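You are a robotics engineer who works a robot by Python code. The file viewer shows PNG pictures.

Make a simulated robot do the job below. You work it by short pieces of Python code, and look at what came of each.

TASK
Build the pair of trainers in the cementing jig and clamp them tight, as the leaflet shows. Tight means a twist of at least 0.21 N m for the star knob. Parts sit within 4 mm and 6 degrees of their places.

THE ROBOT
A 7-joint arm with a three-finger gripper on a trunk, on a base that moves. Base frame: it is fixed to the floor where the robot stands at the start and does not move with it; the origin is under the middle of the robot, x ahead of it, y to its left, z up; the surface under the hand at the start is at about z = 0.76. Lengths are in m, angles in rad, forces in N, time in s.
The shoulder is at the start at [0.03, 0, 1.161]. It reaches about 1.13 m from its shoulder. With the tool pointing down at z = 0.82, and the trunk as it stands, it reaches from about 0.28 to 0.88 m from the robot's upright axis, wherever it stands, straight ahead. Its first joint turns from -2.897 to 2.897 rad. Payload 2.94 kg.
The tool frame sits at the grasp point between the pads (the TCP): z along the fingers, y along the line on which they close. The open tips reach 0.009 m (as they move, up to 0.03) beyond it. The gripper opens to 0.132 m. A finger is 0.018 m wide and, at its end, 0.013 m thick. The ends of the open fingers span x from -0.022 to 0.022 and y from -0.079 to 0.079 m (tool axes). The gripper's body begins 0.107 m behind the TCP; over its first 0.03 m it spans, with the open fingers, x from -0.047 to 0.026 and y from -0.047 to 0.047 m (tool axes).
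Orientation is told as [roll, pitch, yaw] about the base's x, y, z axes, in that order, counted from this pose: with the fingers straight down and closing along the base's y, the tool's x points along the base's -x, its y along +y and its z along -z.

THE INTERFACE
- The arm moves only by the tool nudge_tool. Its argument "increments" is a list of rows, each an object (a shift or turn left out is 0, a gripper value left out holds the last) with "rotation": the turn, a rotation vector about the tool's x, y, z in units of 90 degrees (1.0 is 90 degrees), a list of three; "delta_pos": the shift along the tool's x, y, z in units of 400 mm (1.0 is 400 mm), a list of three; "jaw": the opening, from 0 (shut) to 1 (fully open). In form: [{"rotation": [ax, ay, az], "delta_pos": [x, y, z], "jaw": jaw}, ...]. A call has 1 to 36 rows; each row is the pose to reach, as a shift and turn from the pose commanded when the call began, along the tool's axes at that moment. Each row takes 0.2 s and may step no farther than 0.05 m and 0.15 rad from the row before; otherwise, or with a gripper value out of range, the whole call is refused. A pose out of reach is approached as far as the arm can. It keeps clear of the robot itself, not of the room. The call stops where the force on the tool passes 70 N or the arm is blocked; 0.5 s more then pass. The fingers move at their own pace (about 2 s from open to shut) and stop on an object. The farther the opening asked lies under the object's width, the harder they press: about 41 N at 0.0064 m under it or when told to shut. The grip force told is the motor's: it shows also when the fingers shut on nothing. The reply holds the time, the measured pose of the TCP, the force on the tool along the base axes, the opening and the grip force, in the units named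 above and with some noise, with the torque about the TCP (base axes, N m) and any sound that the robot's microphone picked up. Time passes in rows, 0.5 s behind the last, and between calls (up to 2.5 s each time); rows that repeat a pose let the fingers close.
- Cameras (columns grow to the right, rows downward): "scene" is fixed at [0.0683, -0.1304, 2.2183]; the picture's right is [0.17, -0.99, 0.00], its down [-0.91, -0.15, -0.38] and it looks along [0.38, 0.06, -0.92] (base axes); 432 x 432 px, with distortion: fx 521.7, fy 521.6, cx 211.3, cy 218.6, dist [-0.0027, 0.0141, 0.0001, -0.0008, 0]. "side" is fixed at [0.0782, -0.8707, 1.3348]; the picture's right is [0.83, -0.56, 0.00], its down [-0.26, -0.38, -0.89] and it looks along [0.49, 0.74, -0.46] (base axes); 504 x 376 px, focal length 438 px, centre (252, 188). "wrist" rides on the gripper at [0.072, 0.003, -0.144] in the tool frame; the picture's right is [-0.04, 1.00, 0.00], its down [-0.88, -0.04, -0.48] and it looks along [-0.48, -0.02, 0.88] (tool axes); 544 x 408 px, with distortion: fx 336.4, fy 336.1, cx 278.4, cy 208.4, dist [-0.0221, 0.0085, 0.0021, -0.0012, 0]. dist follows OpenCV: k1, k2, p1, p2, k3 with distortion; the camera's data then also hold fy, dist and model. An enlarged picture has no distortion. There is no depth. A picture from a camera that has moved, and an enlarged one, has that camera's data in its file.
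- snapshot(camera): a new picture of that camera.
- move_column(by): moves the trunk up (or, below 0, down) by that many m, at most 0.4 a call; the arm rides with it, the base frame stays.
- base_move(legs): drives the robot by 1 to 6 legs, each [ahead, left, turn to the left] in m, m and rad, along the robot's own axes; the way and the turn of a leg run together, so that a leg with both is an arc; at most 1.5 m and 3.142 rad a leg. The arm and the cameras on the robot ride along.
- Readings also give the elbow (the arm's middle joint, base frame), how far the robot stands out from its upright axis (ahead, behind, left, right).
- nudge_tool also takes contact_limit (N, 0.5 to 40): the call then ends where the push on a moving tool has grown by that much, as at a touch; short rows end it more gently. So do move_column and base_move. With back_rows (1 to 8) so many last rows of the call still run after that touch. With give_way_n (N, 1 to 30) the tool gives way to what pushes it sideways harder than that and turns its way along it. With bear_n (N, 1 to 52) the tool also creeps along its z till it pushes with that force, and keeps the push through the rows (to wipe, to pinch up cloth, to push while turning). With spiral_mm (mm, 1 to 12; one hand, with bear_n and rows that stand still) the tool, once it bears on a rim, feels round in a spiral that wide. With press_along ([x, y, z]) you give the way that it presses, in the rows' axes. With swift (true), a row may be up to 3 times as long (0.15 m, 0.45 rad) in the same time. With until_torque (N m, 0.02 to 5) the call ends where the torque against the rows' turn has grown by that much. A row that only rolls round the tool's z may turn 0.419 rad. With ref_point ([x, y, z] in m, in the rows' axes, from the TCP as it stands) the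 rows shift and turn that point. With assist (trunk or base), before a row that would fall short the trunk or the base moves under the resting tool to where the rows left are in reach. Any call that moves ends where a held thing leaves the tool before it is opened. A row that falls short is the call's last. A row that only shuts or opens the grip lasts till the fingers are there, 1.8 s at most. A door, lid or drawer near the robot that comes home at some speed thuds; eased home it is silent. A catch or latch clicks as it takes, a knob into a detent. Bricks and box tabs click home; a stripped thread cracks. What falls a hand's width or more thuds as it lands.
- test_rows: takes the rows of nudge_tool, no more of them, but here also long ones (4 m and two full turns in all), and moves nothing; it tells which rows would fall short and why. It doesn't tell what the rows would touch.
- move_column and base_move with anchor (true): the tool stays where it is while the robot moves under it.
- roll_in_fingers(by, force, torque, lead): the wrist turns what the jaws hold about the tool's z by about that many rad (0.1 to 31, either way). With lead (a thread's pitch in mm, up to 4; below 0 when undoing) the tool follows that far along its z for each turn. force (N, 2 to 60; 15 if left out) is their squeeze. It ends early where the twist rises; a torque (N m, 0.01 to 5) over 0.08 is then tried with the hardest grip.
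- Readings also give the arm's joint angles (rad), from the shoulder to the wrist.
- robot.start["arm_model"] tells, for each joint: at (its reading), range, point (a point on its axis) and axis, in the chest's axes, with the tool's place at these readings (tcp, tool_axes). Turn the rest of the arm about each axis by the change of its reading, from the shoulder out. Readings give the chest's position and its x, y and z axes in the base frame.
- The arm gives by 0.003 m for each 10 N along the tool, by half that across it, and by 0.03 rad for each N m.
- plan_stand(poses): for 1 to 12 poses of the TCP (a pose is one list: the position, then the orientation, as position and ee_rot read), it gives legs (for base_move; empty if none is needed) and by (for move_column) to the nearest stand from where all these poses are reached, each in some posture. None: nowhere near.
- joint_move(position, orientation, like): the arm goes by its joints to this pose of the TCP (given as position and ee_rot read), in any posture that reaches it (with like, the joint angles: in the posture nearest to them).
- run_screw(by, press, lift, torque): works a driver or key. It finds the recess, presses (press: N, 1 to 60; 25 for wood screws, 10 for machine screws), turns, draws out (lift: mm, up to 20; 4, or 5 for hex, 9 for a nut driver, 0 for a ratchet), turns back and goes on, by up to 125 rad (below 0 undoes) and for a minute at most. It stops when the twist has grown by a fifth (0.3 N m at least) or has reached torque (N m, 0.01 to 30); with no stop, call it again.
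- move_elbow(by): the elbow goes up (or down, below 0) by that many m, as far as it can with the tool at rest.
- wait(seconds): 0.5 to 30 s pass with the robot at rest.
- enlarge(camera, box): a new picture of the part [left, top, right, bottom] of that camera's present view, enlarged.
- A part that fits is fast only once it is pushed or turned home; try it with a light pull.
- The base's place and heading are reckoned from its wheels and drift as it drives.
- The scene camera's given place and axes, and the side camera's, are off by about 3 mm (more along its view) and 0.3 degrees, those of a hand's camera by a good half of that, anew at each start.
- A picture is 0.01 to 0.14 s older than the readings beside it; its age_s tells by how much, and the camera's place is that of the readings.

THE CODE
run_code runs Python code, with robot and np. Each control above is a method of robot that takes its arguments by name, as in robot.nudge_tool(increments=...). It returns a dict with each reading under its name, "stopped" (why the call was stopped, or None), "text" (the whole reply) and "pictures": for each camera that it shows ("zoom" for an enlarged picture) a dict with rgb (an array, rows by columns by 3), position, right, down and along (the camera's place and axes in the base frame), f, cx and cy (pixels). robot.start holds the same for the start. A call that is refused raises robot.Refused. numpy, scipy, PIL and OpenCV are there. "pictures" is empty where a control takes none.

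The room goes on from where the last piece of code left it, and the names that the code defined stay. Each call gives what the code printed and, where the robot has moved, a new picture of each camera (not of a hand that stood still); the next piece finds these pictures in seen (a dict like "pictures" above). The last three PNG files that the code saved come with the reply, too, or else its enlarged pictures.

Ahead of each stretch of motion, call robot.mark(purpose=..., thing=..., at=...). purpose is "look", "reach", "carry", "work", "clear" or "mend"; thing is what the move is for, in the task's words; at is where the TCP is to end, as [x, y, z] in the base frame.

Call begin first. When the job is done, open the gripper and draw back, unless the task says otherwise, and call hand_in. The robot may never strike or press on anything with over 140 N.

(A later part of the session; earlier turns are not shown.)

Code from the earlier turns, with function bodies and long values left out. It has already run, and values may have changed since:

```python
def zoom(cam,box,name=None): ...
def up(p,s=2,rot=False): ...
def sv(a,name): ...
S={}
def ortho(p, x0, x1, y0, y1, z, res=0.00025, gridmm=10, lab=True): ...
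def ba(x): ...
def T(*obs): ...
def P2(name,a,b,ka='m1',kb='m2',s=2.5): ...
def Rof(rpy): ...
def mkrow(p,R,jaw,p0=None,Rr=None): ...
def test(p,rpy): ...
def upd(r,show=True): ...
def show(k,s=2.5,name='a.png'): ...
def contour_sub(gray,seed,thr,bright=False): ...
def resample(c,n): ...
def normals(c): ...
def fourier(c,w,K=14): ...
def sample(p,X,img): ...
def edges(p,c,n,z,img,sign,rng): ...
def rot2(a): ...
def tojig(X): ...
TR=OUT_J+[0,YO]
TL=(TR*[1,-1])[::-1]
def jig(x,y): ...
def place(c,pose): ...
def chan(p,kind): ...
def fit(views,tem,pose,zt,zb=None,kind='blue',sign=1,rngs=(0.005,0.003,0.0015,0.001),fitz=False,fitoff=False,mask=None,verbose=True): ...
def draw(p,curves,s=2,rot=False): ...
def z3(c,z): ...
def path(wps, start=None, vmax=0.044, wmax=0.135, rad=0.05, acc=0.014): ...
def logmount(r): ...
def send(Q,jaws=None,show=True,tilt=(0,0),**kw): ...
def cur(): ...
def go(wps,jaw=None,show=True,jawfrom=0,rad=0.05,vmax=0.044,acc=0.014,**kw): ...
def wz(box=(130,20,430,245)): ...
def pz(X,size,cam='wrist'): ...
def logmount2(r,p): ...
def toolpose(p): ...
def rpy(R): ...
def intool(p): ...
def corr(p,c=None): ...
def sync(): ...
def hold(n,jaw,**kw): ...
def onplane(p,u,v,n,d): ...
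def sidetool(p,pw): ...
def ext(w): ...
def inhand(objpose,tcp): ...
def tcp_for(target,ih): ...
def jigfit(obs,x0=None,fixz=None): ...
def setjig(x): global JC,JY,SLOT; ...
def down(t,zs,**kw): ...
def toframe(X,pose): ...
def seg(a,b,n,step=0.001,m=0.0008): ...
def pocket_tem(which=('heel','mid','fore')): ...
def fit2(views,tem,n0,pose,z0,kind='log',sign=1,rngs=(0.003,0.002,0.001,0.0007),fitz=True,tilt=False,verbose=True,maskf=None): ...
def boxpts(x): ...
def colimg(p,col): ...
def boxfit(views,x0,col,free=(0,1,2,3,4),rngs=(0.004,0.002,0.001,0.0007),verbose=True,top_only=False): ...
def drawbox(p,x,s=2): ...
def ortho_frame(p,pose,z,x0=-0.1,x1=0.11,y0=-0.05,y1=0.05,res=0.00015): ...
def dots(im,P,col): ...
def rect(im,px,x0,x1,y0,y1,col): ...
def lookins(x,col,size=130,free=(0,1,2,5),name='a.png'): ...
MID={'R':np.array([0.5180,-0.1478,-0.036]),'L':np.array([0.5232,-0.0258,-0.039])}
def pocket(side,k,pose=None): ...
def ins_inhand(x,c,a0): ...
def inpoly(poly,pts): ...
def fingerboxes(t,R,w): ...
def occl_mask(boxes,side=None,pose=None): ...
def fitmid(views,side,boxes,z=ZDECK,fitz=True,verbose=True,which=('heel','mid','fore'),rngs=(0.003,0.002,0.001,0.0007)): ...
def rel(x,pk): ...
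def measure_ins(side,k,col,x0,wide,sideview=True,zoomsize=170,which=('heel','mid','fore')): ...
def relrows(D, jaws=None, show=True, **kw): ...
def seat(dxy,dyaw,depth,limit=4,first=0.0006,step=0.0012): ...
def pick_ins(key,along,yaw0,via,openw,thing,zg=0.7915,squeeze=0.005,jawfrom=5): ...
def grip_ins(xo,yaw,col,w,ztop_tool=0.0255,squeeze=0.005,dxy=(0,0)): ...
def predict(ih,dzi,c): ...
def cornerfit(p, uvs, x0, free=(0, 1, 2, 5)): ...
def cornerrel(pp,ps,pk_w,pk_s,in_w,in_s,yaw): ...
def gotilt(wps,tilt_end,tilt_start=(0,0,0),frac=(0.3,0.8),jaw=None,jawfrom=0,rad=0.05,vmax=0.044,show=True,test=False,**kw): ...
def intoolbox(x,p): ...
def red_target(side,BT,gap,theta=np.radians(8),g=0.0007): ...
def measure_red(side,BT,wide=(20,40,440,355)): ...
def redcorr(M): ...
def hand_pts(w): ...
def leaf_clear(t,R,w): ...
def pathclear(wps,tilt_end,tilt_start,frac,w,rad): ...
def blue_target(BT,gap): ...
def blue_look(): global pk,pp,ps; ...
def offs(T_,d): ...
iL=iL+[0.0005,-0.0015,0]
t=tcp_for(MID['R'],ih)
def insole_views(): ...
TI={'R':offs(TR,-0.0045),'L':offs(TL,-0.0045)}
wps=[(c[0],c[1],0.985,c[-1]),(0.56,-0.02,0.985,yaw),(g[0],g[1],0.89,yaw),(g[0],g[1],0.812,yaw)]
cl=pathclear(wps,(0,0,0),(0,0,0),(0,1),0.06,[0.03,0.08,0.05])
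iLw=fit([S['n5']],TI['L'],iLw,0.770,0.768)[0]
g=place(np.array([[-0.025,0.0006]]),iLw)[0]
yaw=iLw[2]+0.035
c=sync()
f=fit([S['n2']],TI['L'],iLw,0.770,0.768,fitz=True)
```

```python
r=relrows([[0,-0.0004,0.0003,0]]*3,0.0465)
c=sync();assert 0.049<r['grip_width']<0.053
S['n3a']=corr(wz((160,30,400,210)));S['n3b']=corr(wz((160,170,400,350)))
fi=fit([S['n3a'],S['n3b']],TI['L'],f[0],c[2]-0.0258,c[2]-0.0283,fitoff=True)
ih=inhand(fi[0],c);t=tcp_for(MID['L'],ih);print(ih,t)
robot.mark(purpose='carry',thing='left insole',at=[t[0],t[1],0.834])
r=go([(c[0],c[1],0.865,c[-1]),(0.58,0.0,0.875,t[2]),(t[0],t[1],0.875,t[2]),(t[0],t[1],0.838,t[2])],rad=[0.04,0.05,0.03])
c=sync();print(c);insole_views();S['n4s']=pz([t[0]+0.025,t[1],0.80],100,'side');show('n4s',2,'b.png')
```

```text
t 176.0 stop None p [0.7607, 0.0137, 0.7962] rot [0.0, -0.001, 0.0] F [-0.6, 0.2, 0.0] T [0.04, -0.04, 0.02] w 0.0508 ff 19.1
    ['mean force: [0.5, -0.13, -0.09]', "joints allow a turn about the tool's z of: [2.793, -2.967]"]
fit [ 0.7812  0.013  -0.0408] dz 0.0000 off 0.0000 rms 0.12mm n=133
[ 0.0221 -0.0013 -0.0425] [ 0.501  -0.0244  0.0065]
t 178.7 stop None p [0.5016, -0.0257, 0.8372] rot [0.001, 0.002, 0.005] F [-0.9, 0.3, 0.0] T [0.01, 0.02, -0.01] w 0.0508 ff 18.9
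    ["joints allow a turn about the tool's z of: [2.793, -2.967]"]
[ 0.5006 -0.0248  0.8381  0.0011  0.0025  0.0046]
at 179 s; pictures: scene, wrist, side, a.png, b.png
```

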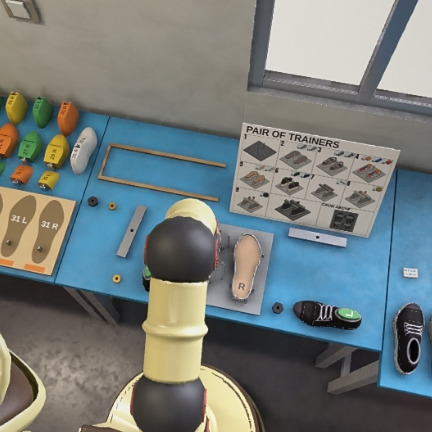

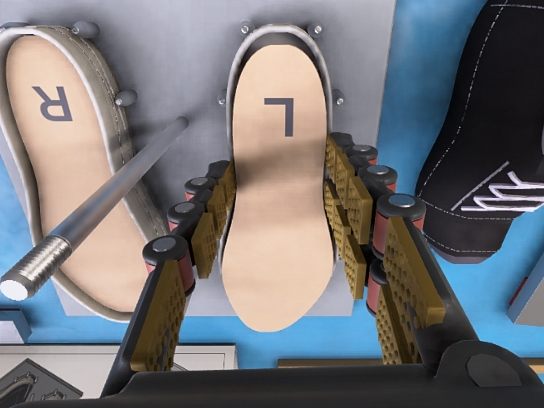

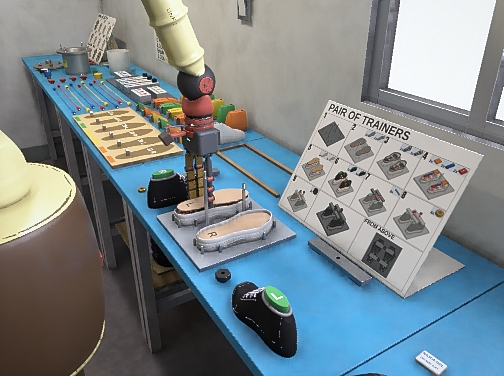

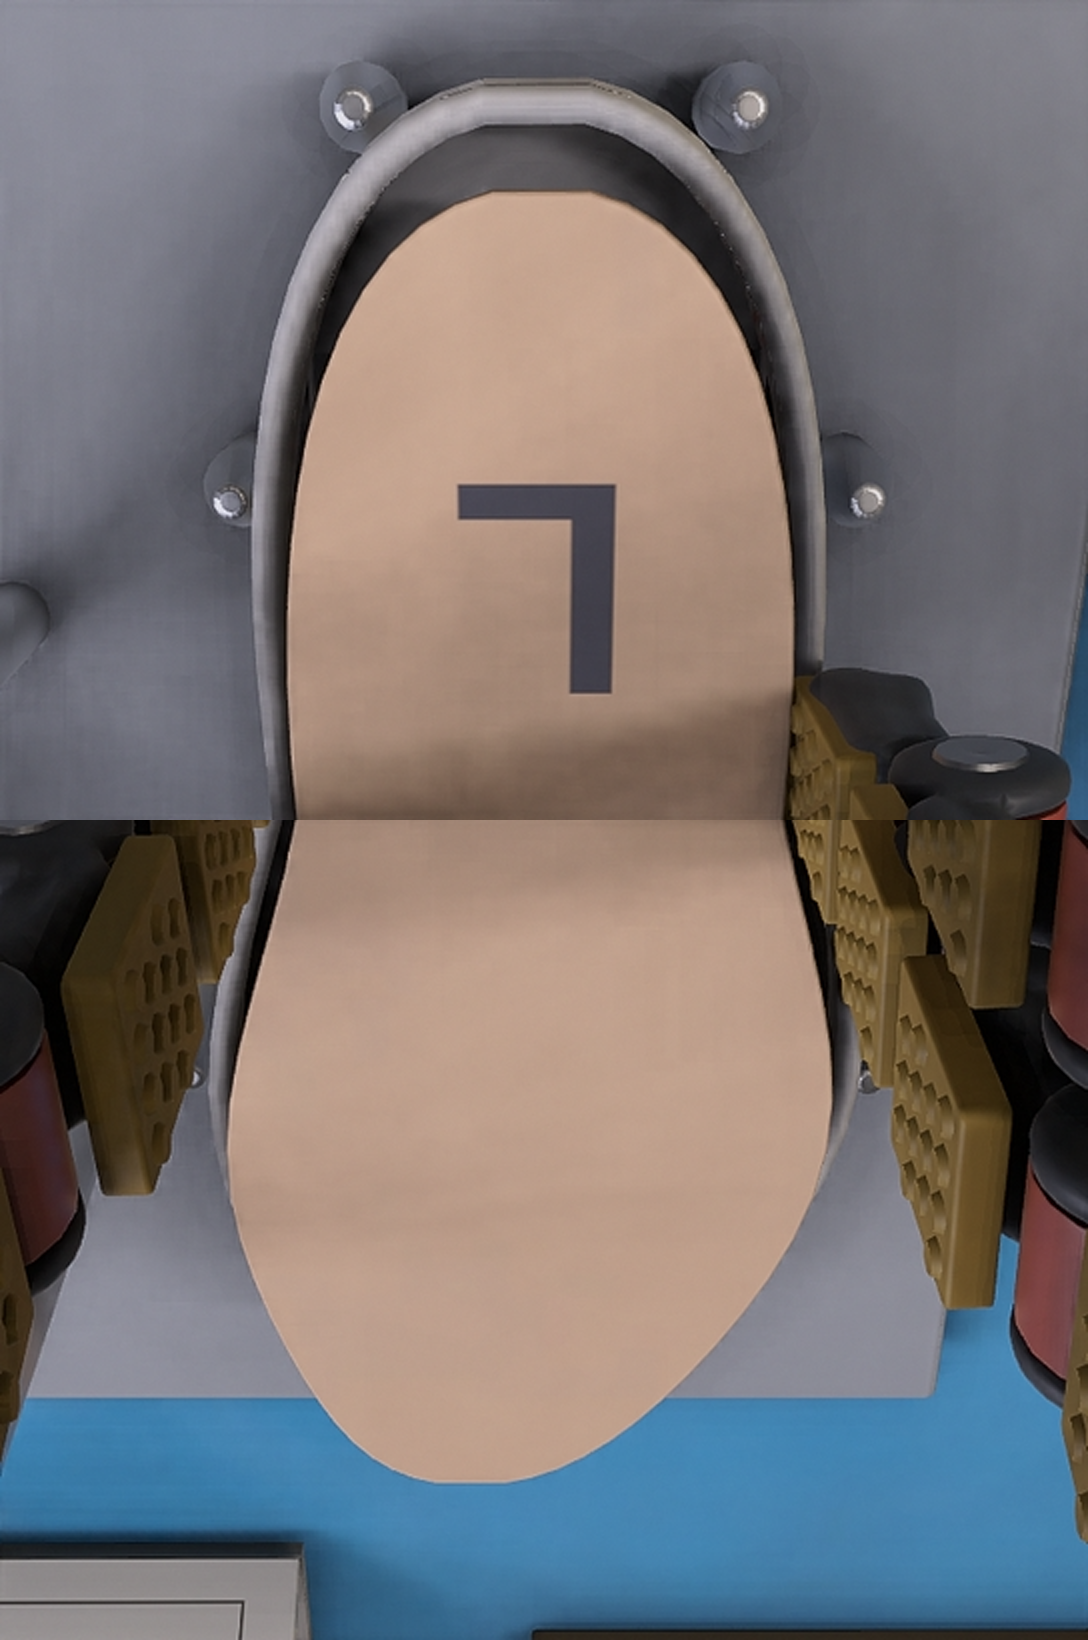

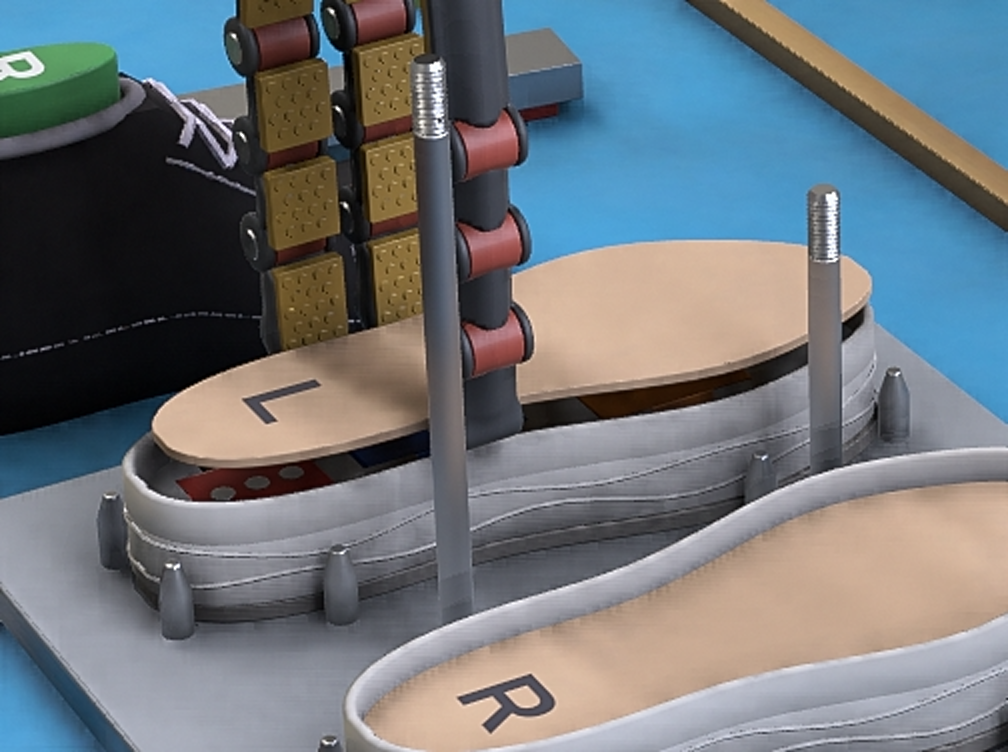

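```python
d=rot2(-0.036)@np.array([-0.0051,-0.0002])
r=relrows([[d[0]*0.6,d[1]*0.6,0,0.001],[d[0],d[1],-0.0004,0.003]]+[[d[0],d[1],-z,0.003] for z in(0.0012,0.0024,0.0036,0.0048,0.006,0.0072)],contact_limit=3)
c=sync();print(c);insole_views()
```

```text
t 180.6 stop stopped in row 7: the force on the tool changed by as much as was asked; the commanded pose now lies on the row's line, as far along as the tool got p [0.4964, -0.0246, 0.8336] rot [0.001, 0.002, 0.005] F [0.3, -1.2, 0.4] T [-0.03, -0.01, 0.0] w 0.0508 ff 18.8
    ["joints allow a turn about the tool's z of: [2.793, -2.967]", "stopped in row 7: the force on the tool changed by as much as was asked; the commanded pose now lies on the row's line, as far along as the tool got"]
[ 0.4942 -0.0239  0.8341  0.0001  0.0023  0.0044]
at 181 s; pictures: scene, wrist, side, a.png
```

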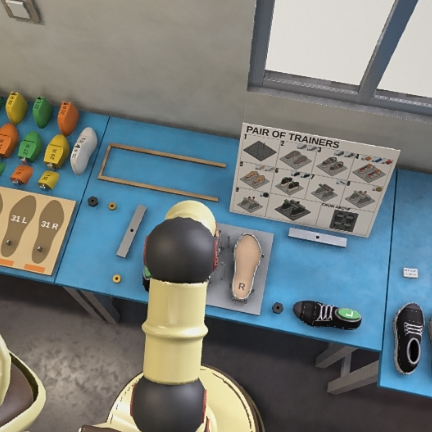

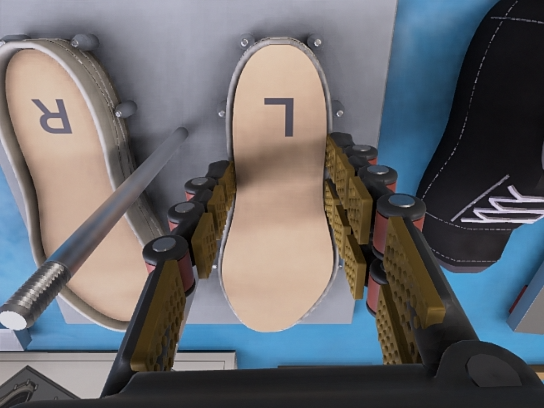

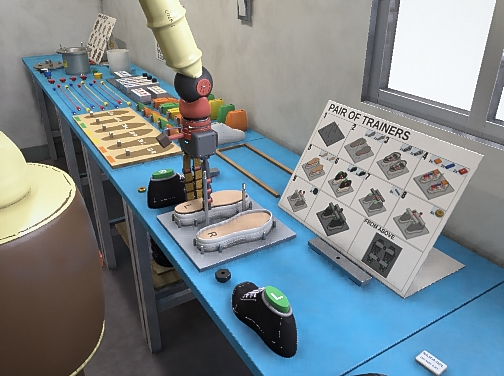

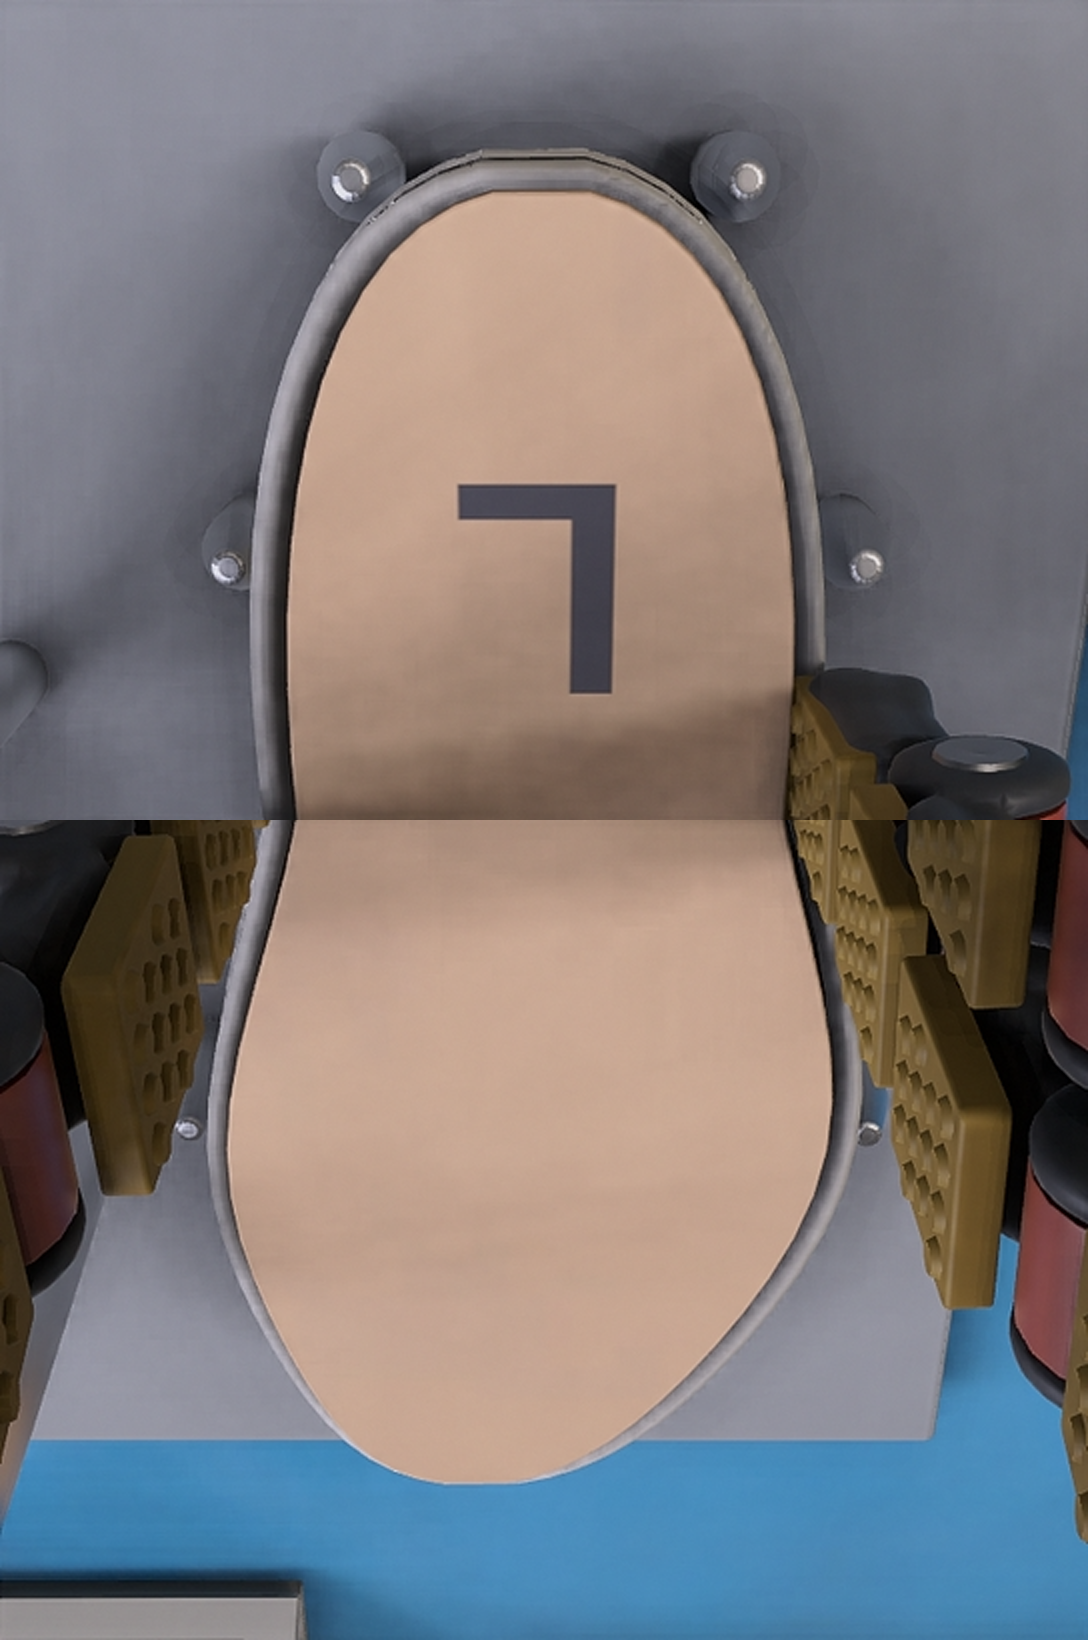

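```python
d=rot2(-0.036)@np.array([0.0018,-0.0003])
r=relrows([[d[0],d[1],0.0003,0],[d[0],d[1],0.0,0]])
c=sync();print(c);insole_views()
```

```text
t 181.3 stop None p [0.4984, -0.0246, 0.8348] rot [0.001, 0.002, 0.005] F [-0.6, 0.8, 0.0] T [0.0, -0.01, 0.01] w 0.0508 ff 18.6
    ["joints allow a turn about the tool's z of: [2.793, -2.967]"]
[ 0.4987 -0.0236  0.8339  0.0007  0.003   0.0038]
at 181 s; pictures: scene, wrist, side, a.png
```

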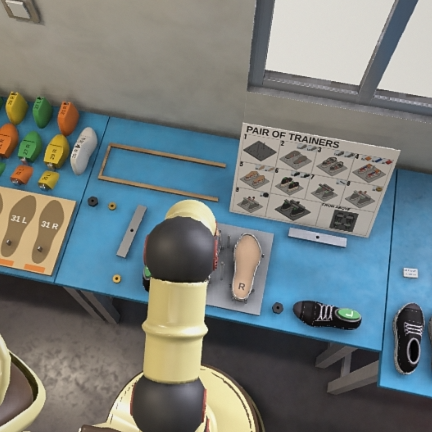

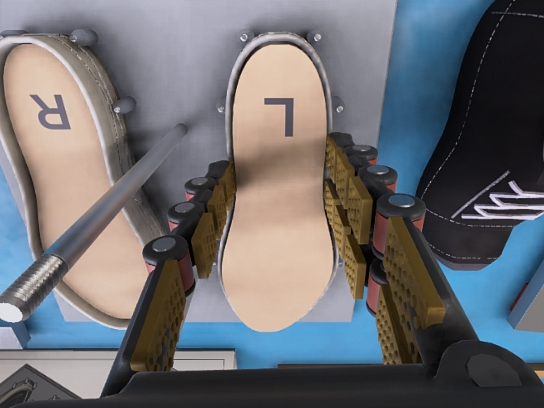

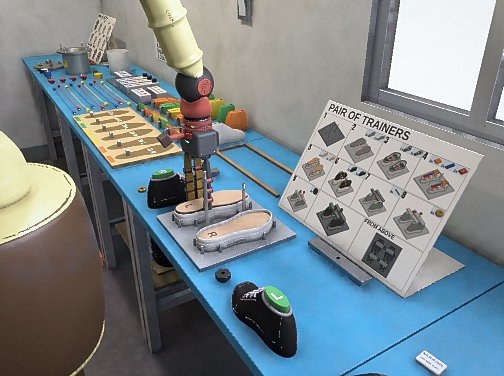

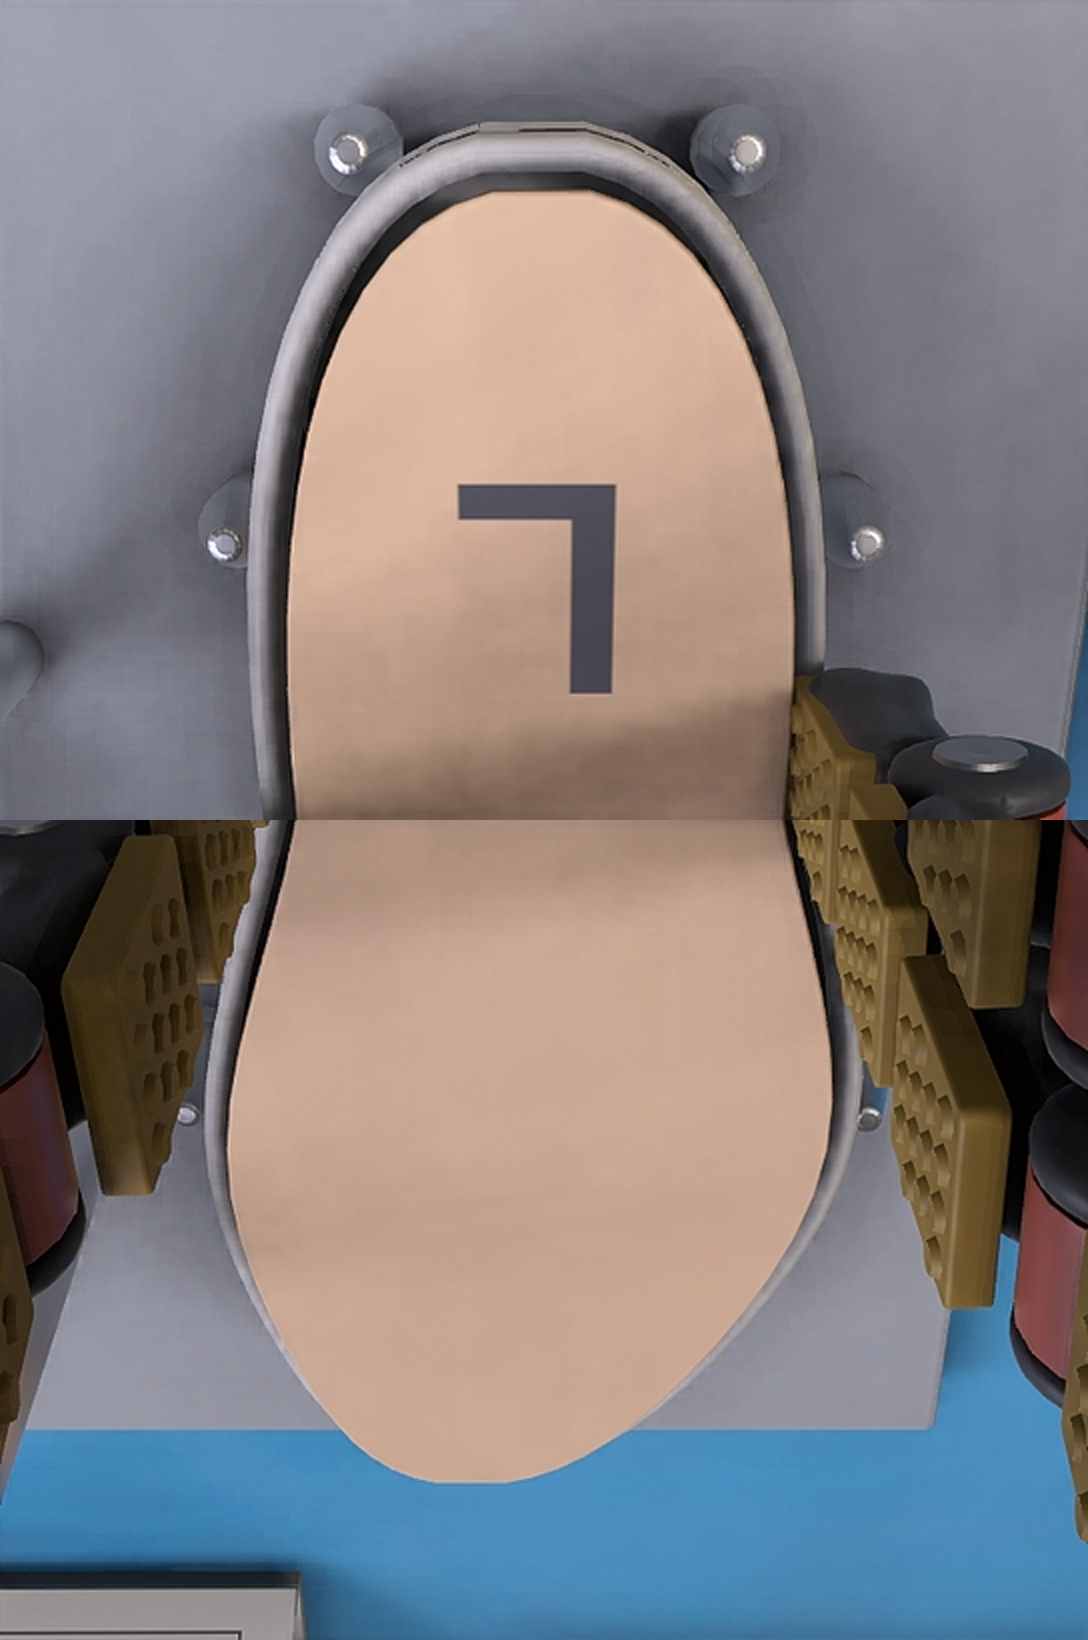

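```python
import inspect
print(sync())
robot.mark(purpose='clear',thing='left insole',at=[0.4985,-0.0238,0.834])
r=relrows([[-0.0003,-0.0002,0,0]]*2,0.058)
insole_views()
sv(up(S['n4'],2),'b.png')
S['sd']=pz([0.52,-0.03,0.80],130,'side');sv(up(S['sd'],2),'c.png')
```

```text
[ 0.4987 -0.0236  0.8339  0.0007  0.003   0.0038]
t 182.5 stop None p [0.4987, -0.0249, 0.8343] rot [0.001, 0.004, 0.005] F [0.2, 0.6, -0.3] T [-0.04, -0.01, -0.02] w 0.0576 ff 0.0
    ["joints allow a turn about the tool's z of: [2.793, -2.967]"]
at 183 s; pictures: scene, wrist, side, a.png, b.png, c.png
```

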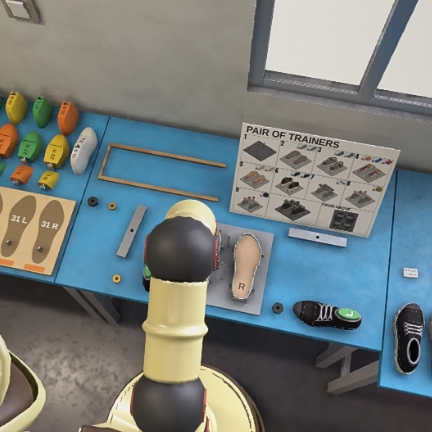

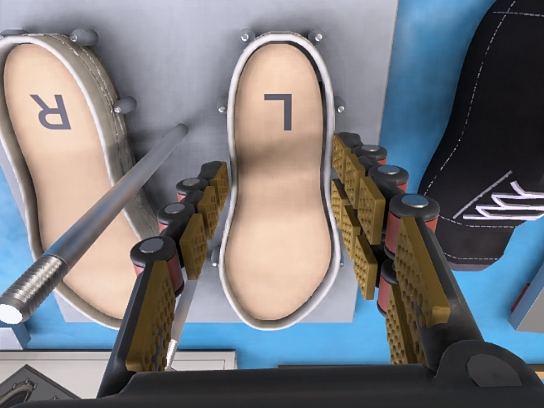

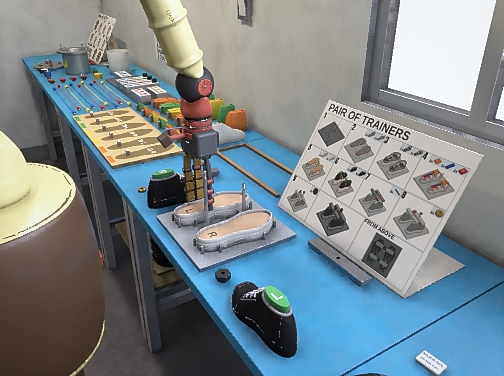

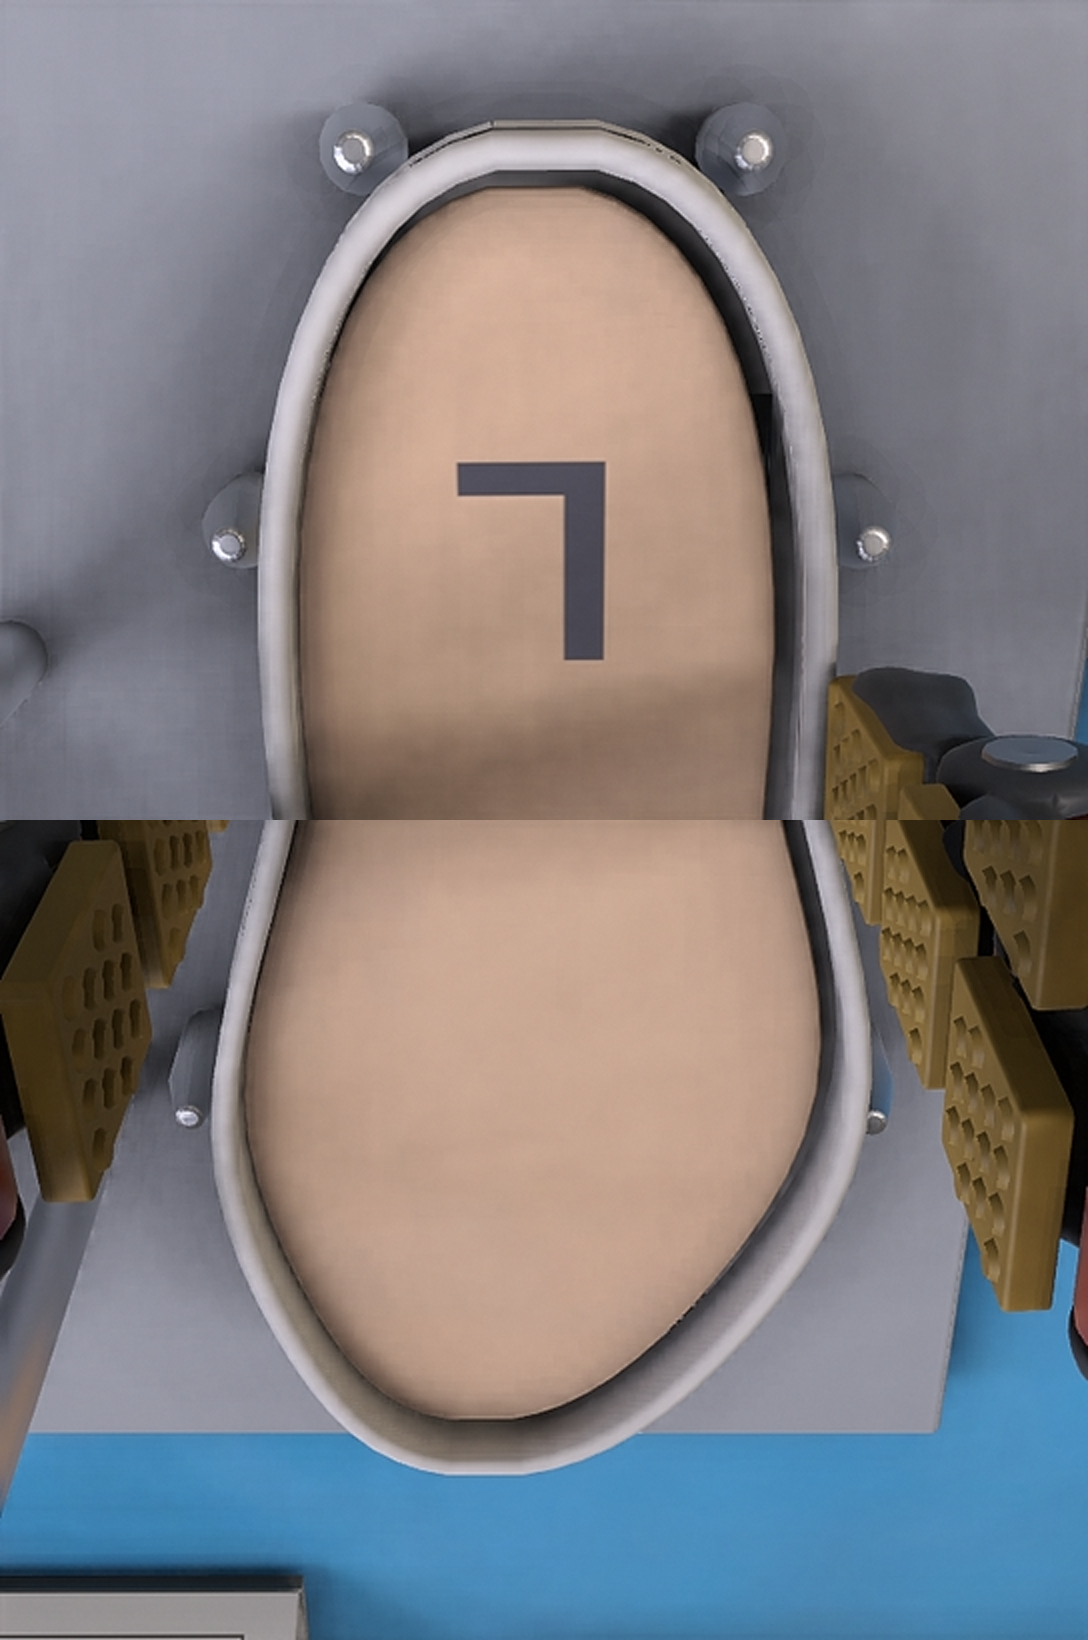

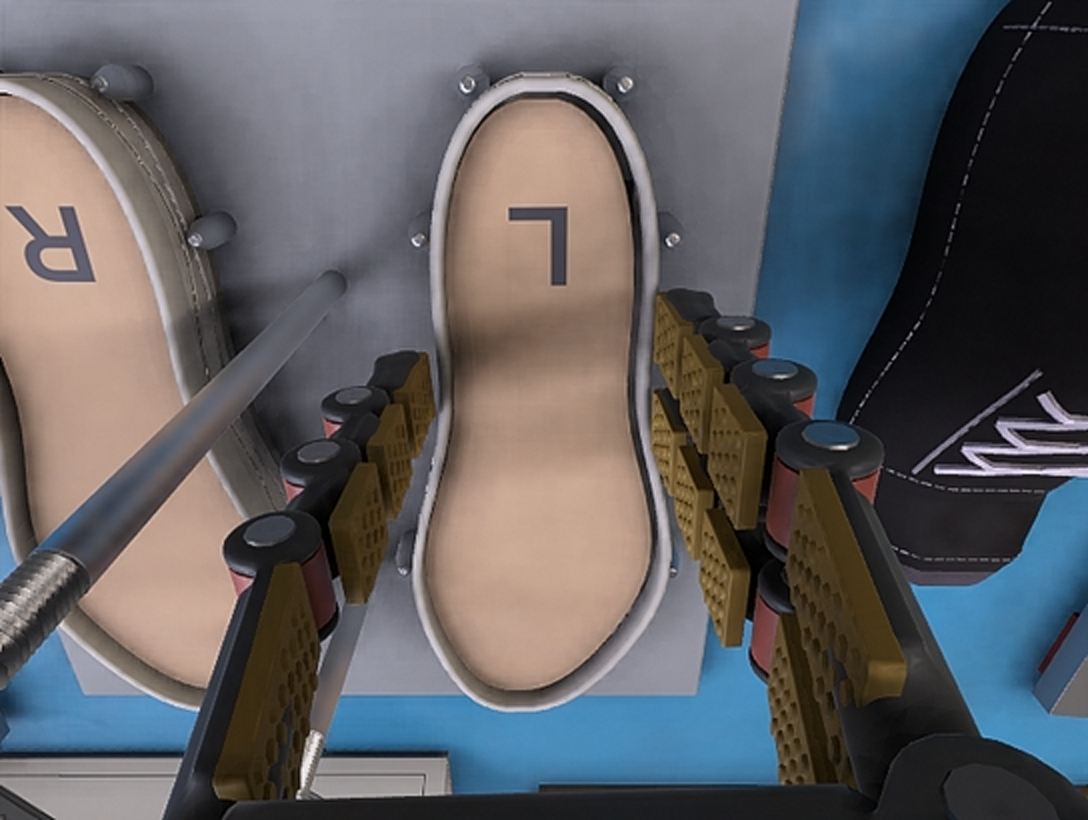

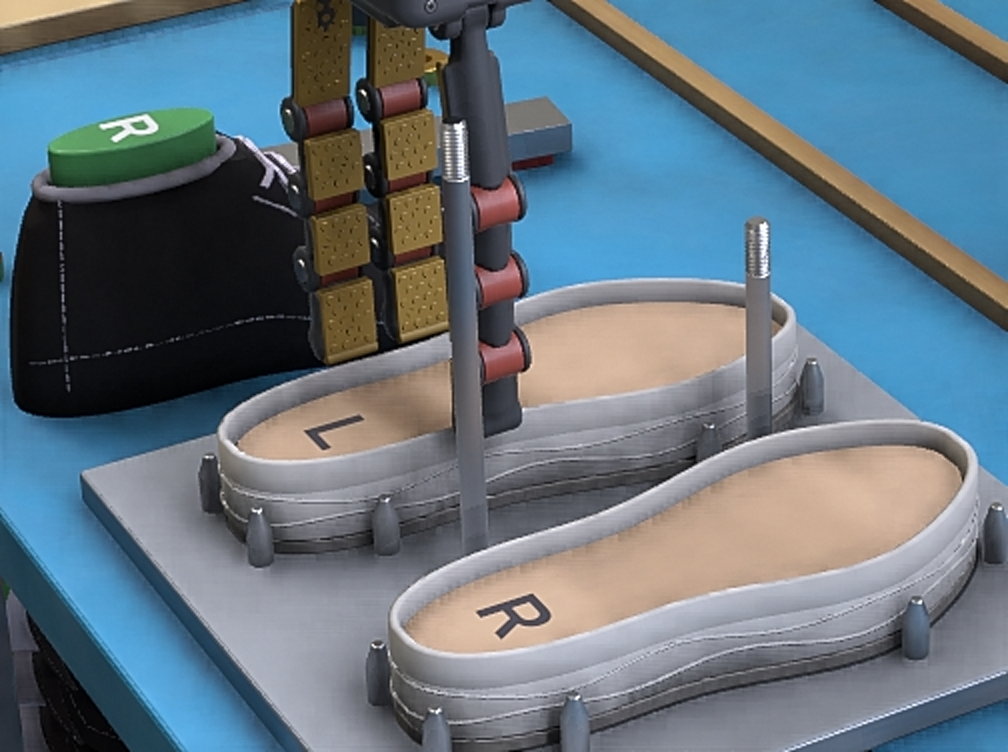

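```python
a=zoom('side',[270,170,440,297]);sv(up(a,2),'a.png')
S['uRs']=pz([0.48,0.11,0.81],90,'side');S['uLs']=pz([0.42,-0.39,0.81],130,'side');S['uLc']=pz([0.42,-0.39,0.81],90,'scene');S['uRc']=pz([0.48,0.11,0.81],90,'scene')
sv(np.vstack([up(S['uRs'],2),up(S['uLs'],2)]),'b.png');sv(np.hstack([up(S['uLc'],2),up(S['uRc'],2)]),'c.png')
print(S.keys())
```

```text
dict_keys(['sL', 'sU', 'sR', 'sJ', 'wJ', 'dJ', 'wR', 'dR', 'dU', 'dL', 'g0', 'm1', 'm2', 'm3', 'lf', 'lf2', 'wJ1', 'wR1', 'wB1', 'sJ1', 'g1', 'w1full', 'h1', 'h1f', 'h1s', 'sR2', 'sJ2', 'h2', 'h2s', 'h3', 'h3s', 'j1', 'j1z', 'j1z2', 'j1s', 'j2', 'j2s', 'j3s', 'j3', 'h4', 'h4s', 'j4s', 'h5', 'h5s', 'j5', 'j5z', 'j5z2', 'j6', 'j6s', 'm4', 'j7s', 'm4a', 'm4b', 'm4c', 'm5', 'm5z', 'j8', 'j8z', 'j8z2', 'j9', 'j9s', 'm6', 'm6z', 'j10s', 'm7z', 'j11', 'j11z', 'j11z2', 'j12', 'j12s', 'j13s', 'i1', 'i1z', 'i2', 'b2w', 'b1w', 'n1', 'n1s', 'j14s', 'n2', 'n2s', 'n3', 'n3a', 'n3b', 'n3s', 'n4a', 'n4b', 'n4', 'n4s', 'n5', 'sd', 'uRs', 'uLs', 'uLc', 'uRc'])
at 183 s; pictures: a.png, b.png, c.png
```

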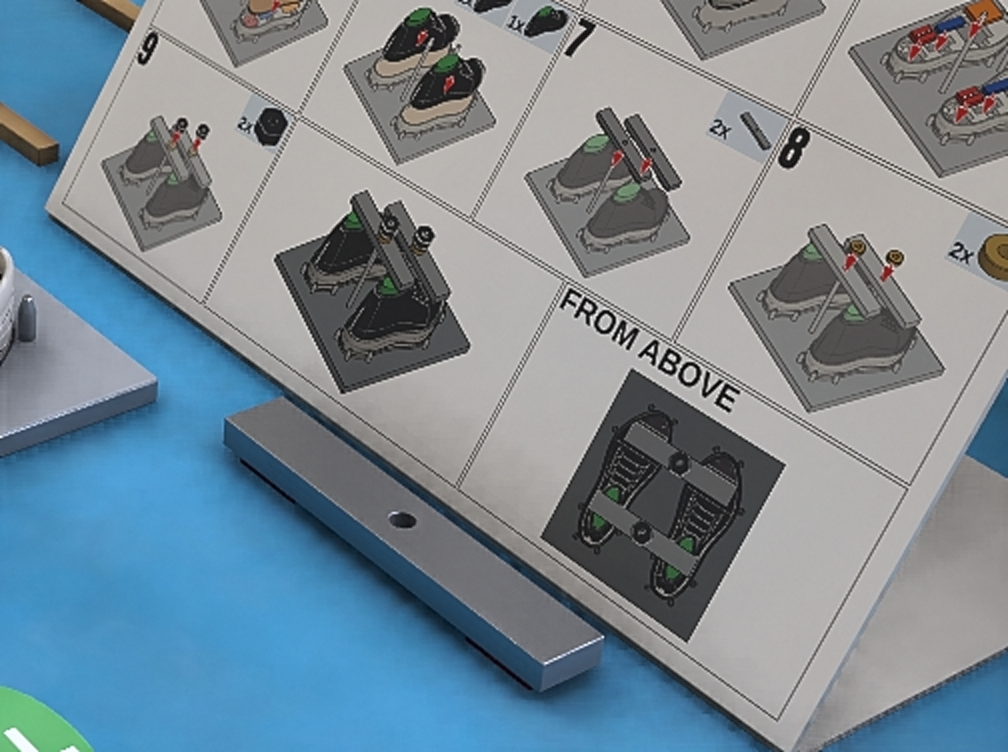

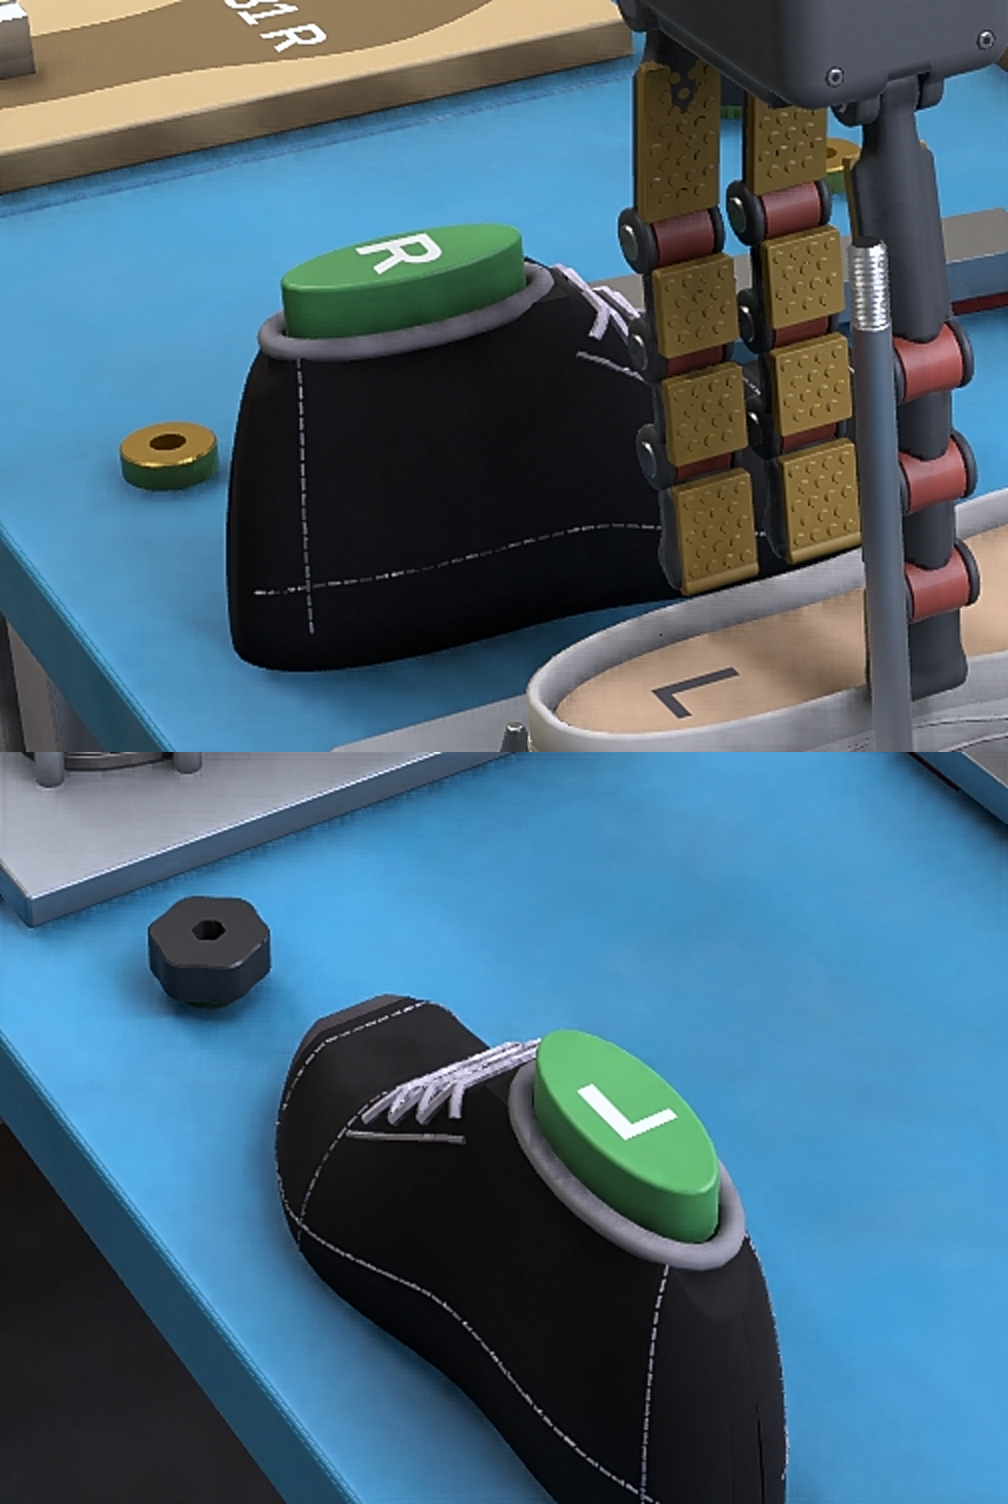

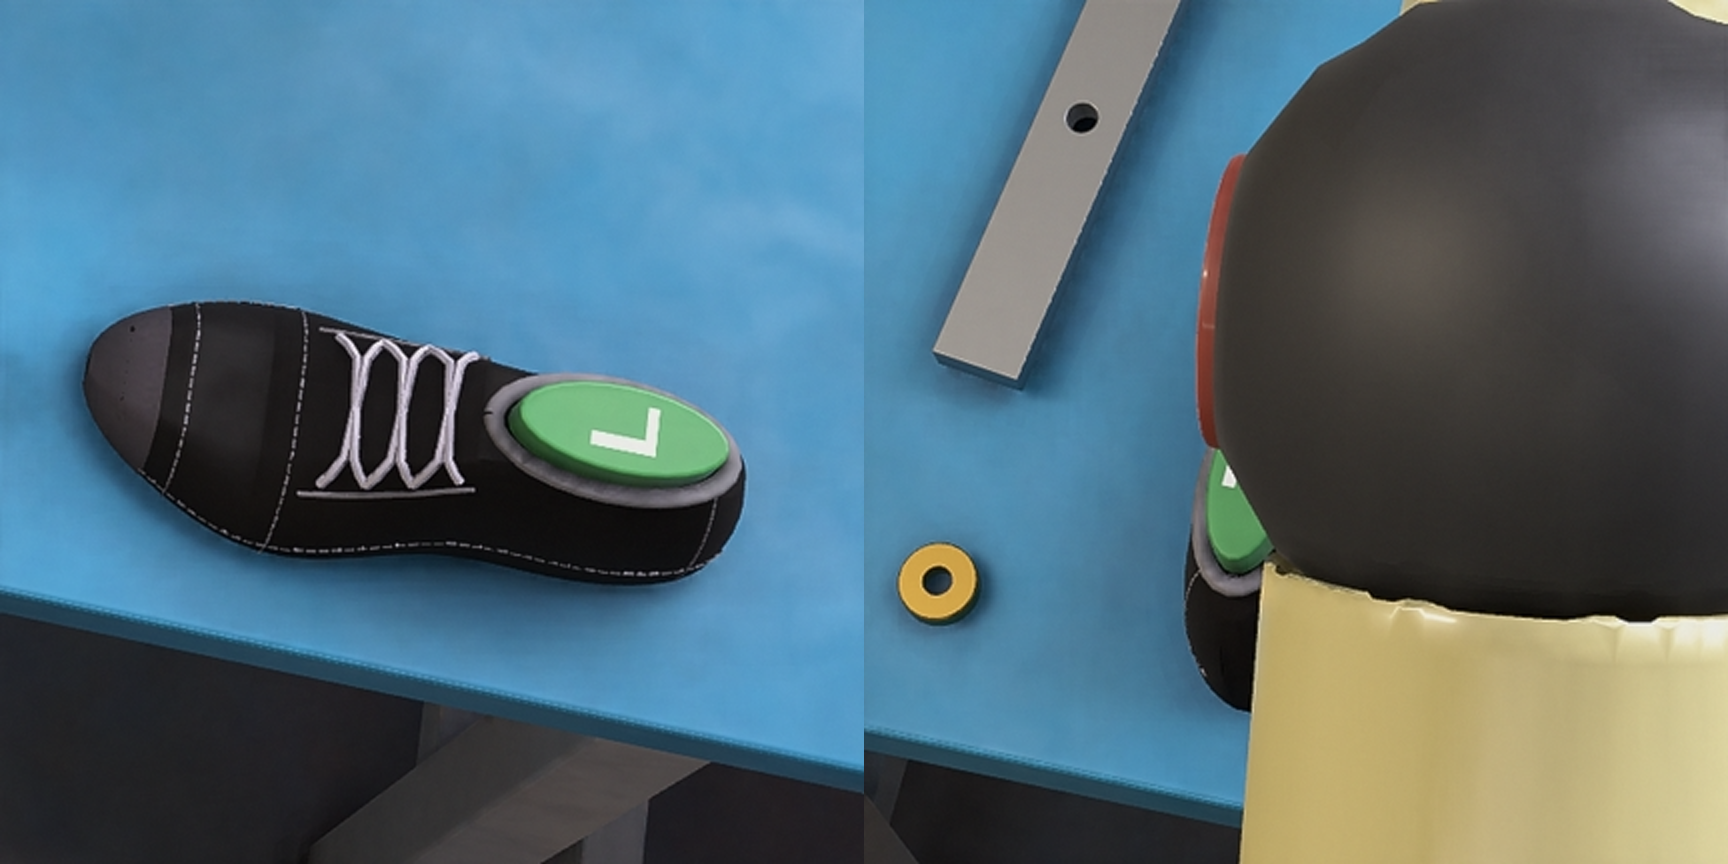

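```python
def greentop(p,thr=None):
    im=p['rgb'].astype(float);g=im[...,1]-0.5*(im[...,0]+im[...,2])
    return g
sv(np.hstack([up(S['uLc'],2)]),'a.png')
for k in ['uLs','uLc','uRs']:
    print(k,S[k]['rgb'].shape,S[k]['f'])
```

```text
uLs (376, 504, 3) 1699.9
uLc (432, 432, 3) 2502.3
uRs (376, 504, 3) 2455.7
at 183 s; pictures: a.png
```

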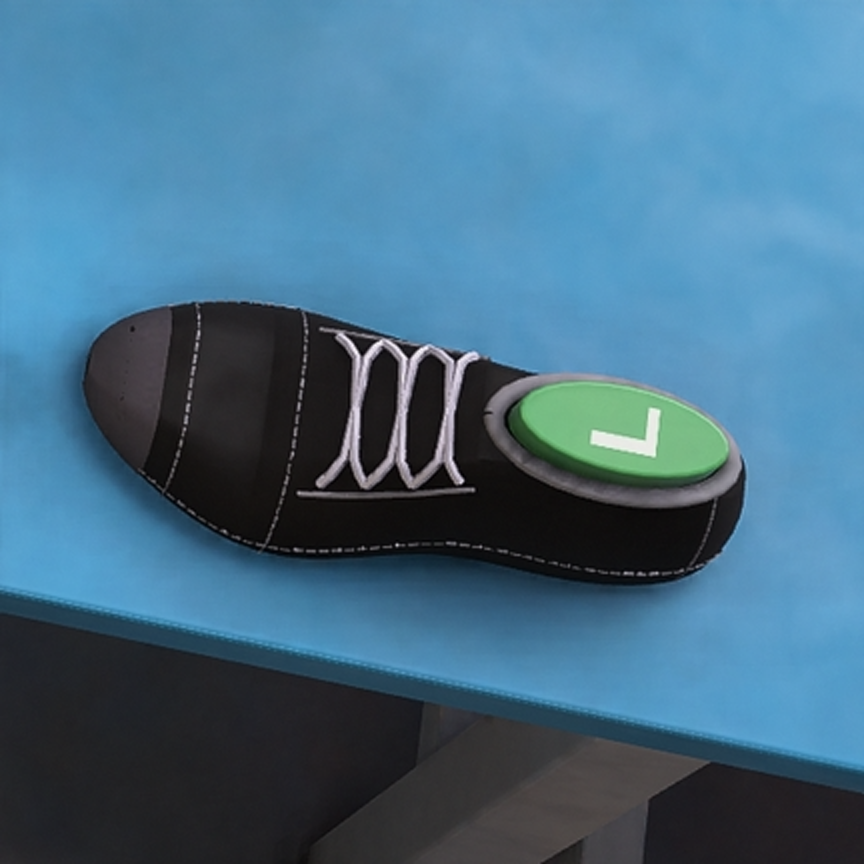

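```python
for a,b in [((591,445),(578,344)),((656,457),(627,389)),((660,409),(678,365)),((592,430),(595,333)),((649,408),(669,354))]:
    print(T((S['uLc'],a[0]/2,a[1]/2),(S['uLs'],b[0]/2,b[1]/2)))
im=ortho(S['uLc'],0.38,0.48,-0.50,-0.28,0.766,0.0002);im2=ortho(S['uLc'],0.38,0.48,-0.50,-0.28,0.847,0.0002);im3=ortho(S['uLs'],0.38,0.48,-0.50,-0.28,0.847,0.0002)
sv(np.vstack([im,im2,im3]),'a.png')
```

```text
(array([ 0.4137, -0.4243,  0.849 ]), array([0.0708, 0.0708]))
(array([ 0.4133, -0.442 ,  0.8499]), array([0.0495, 0.0495]))
(array([ 0.4266, -0.4421,  0.8499]), array([0.0857, 0.0857]))
(array([ 0.4179, -0.4242,  0.8497]), array([0.1632, 0.1632]))
(array([ 0.4264, -0.439 ,  0.8507]), array([0.0993, 0.0993]))
at 183 s; pictures: a.png
```

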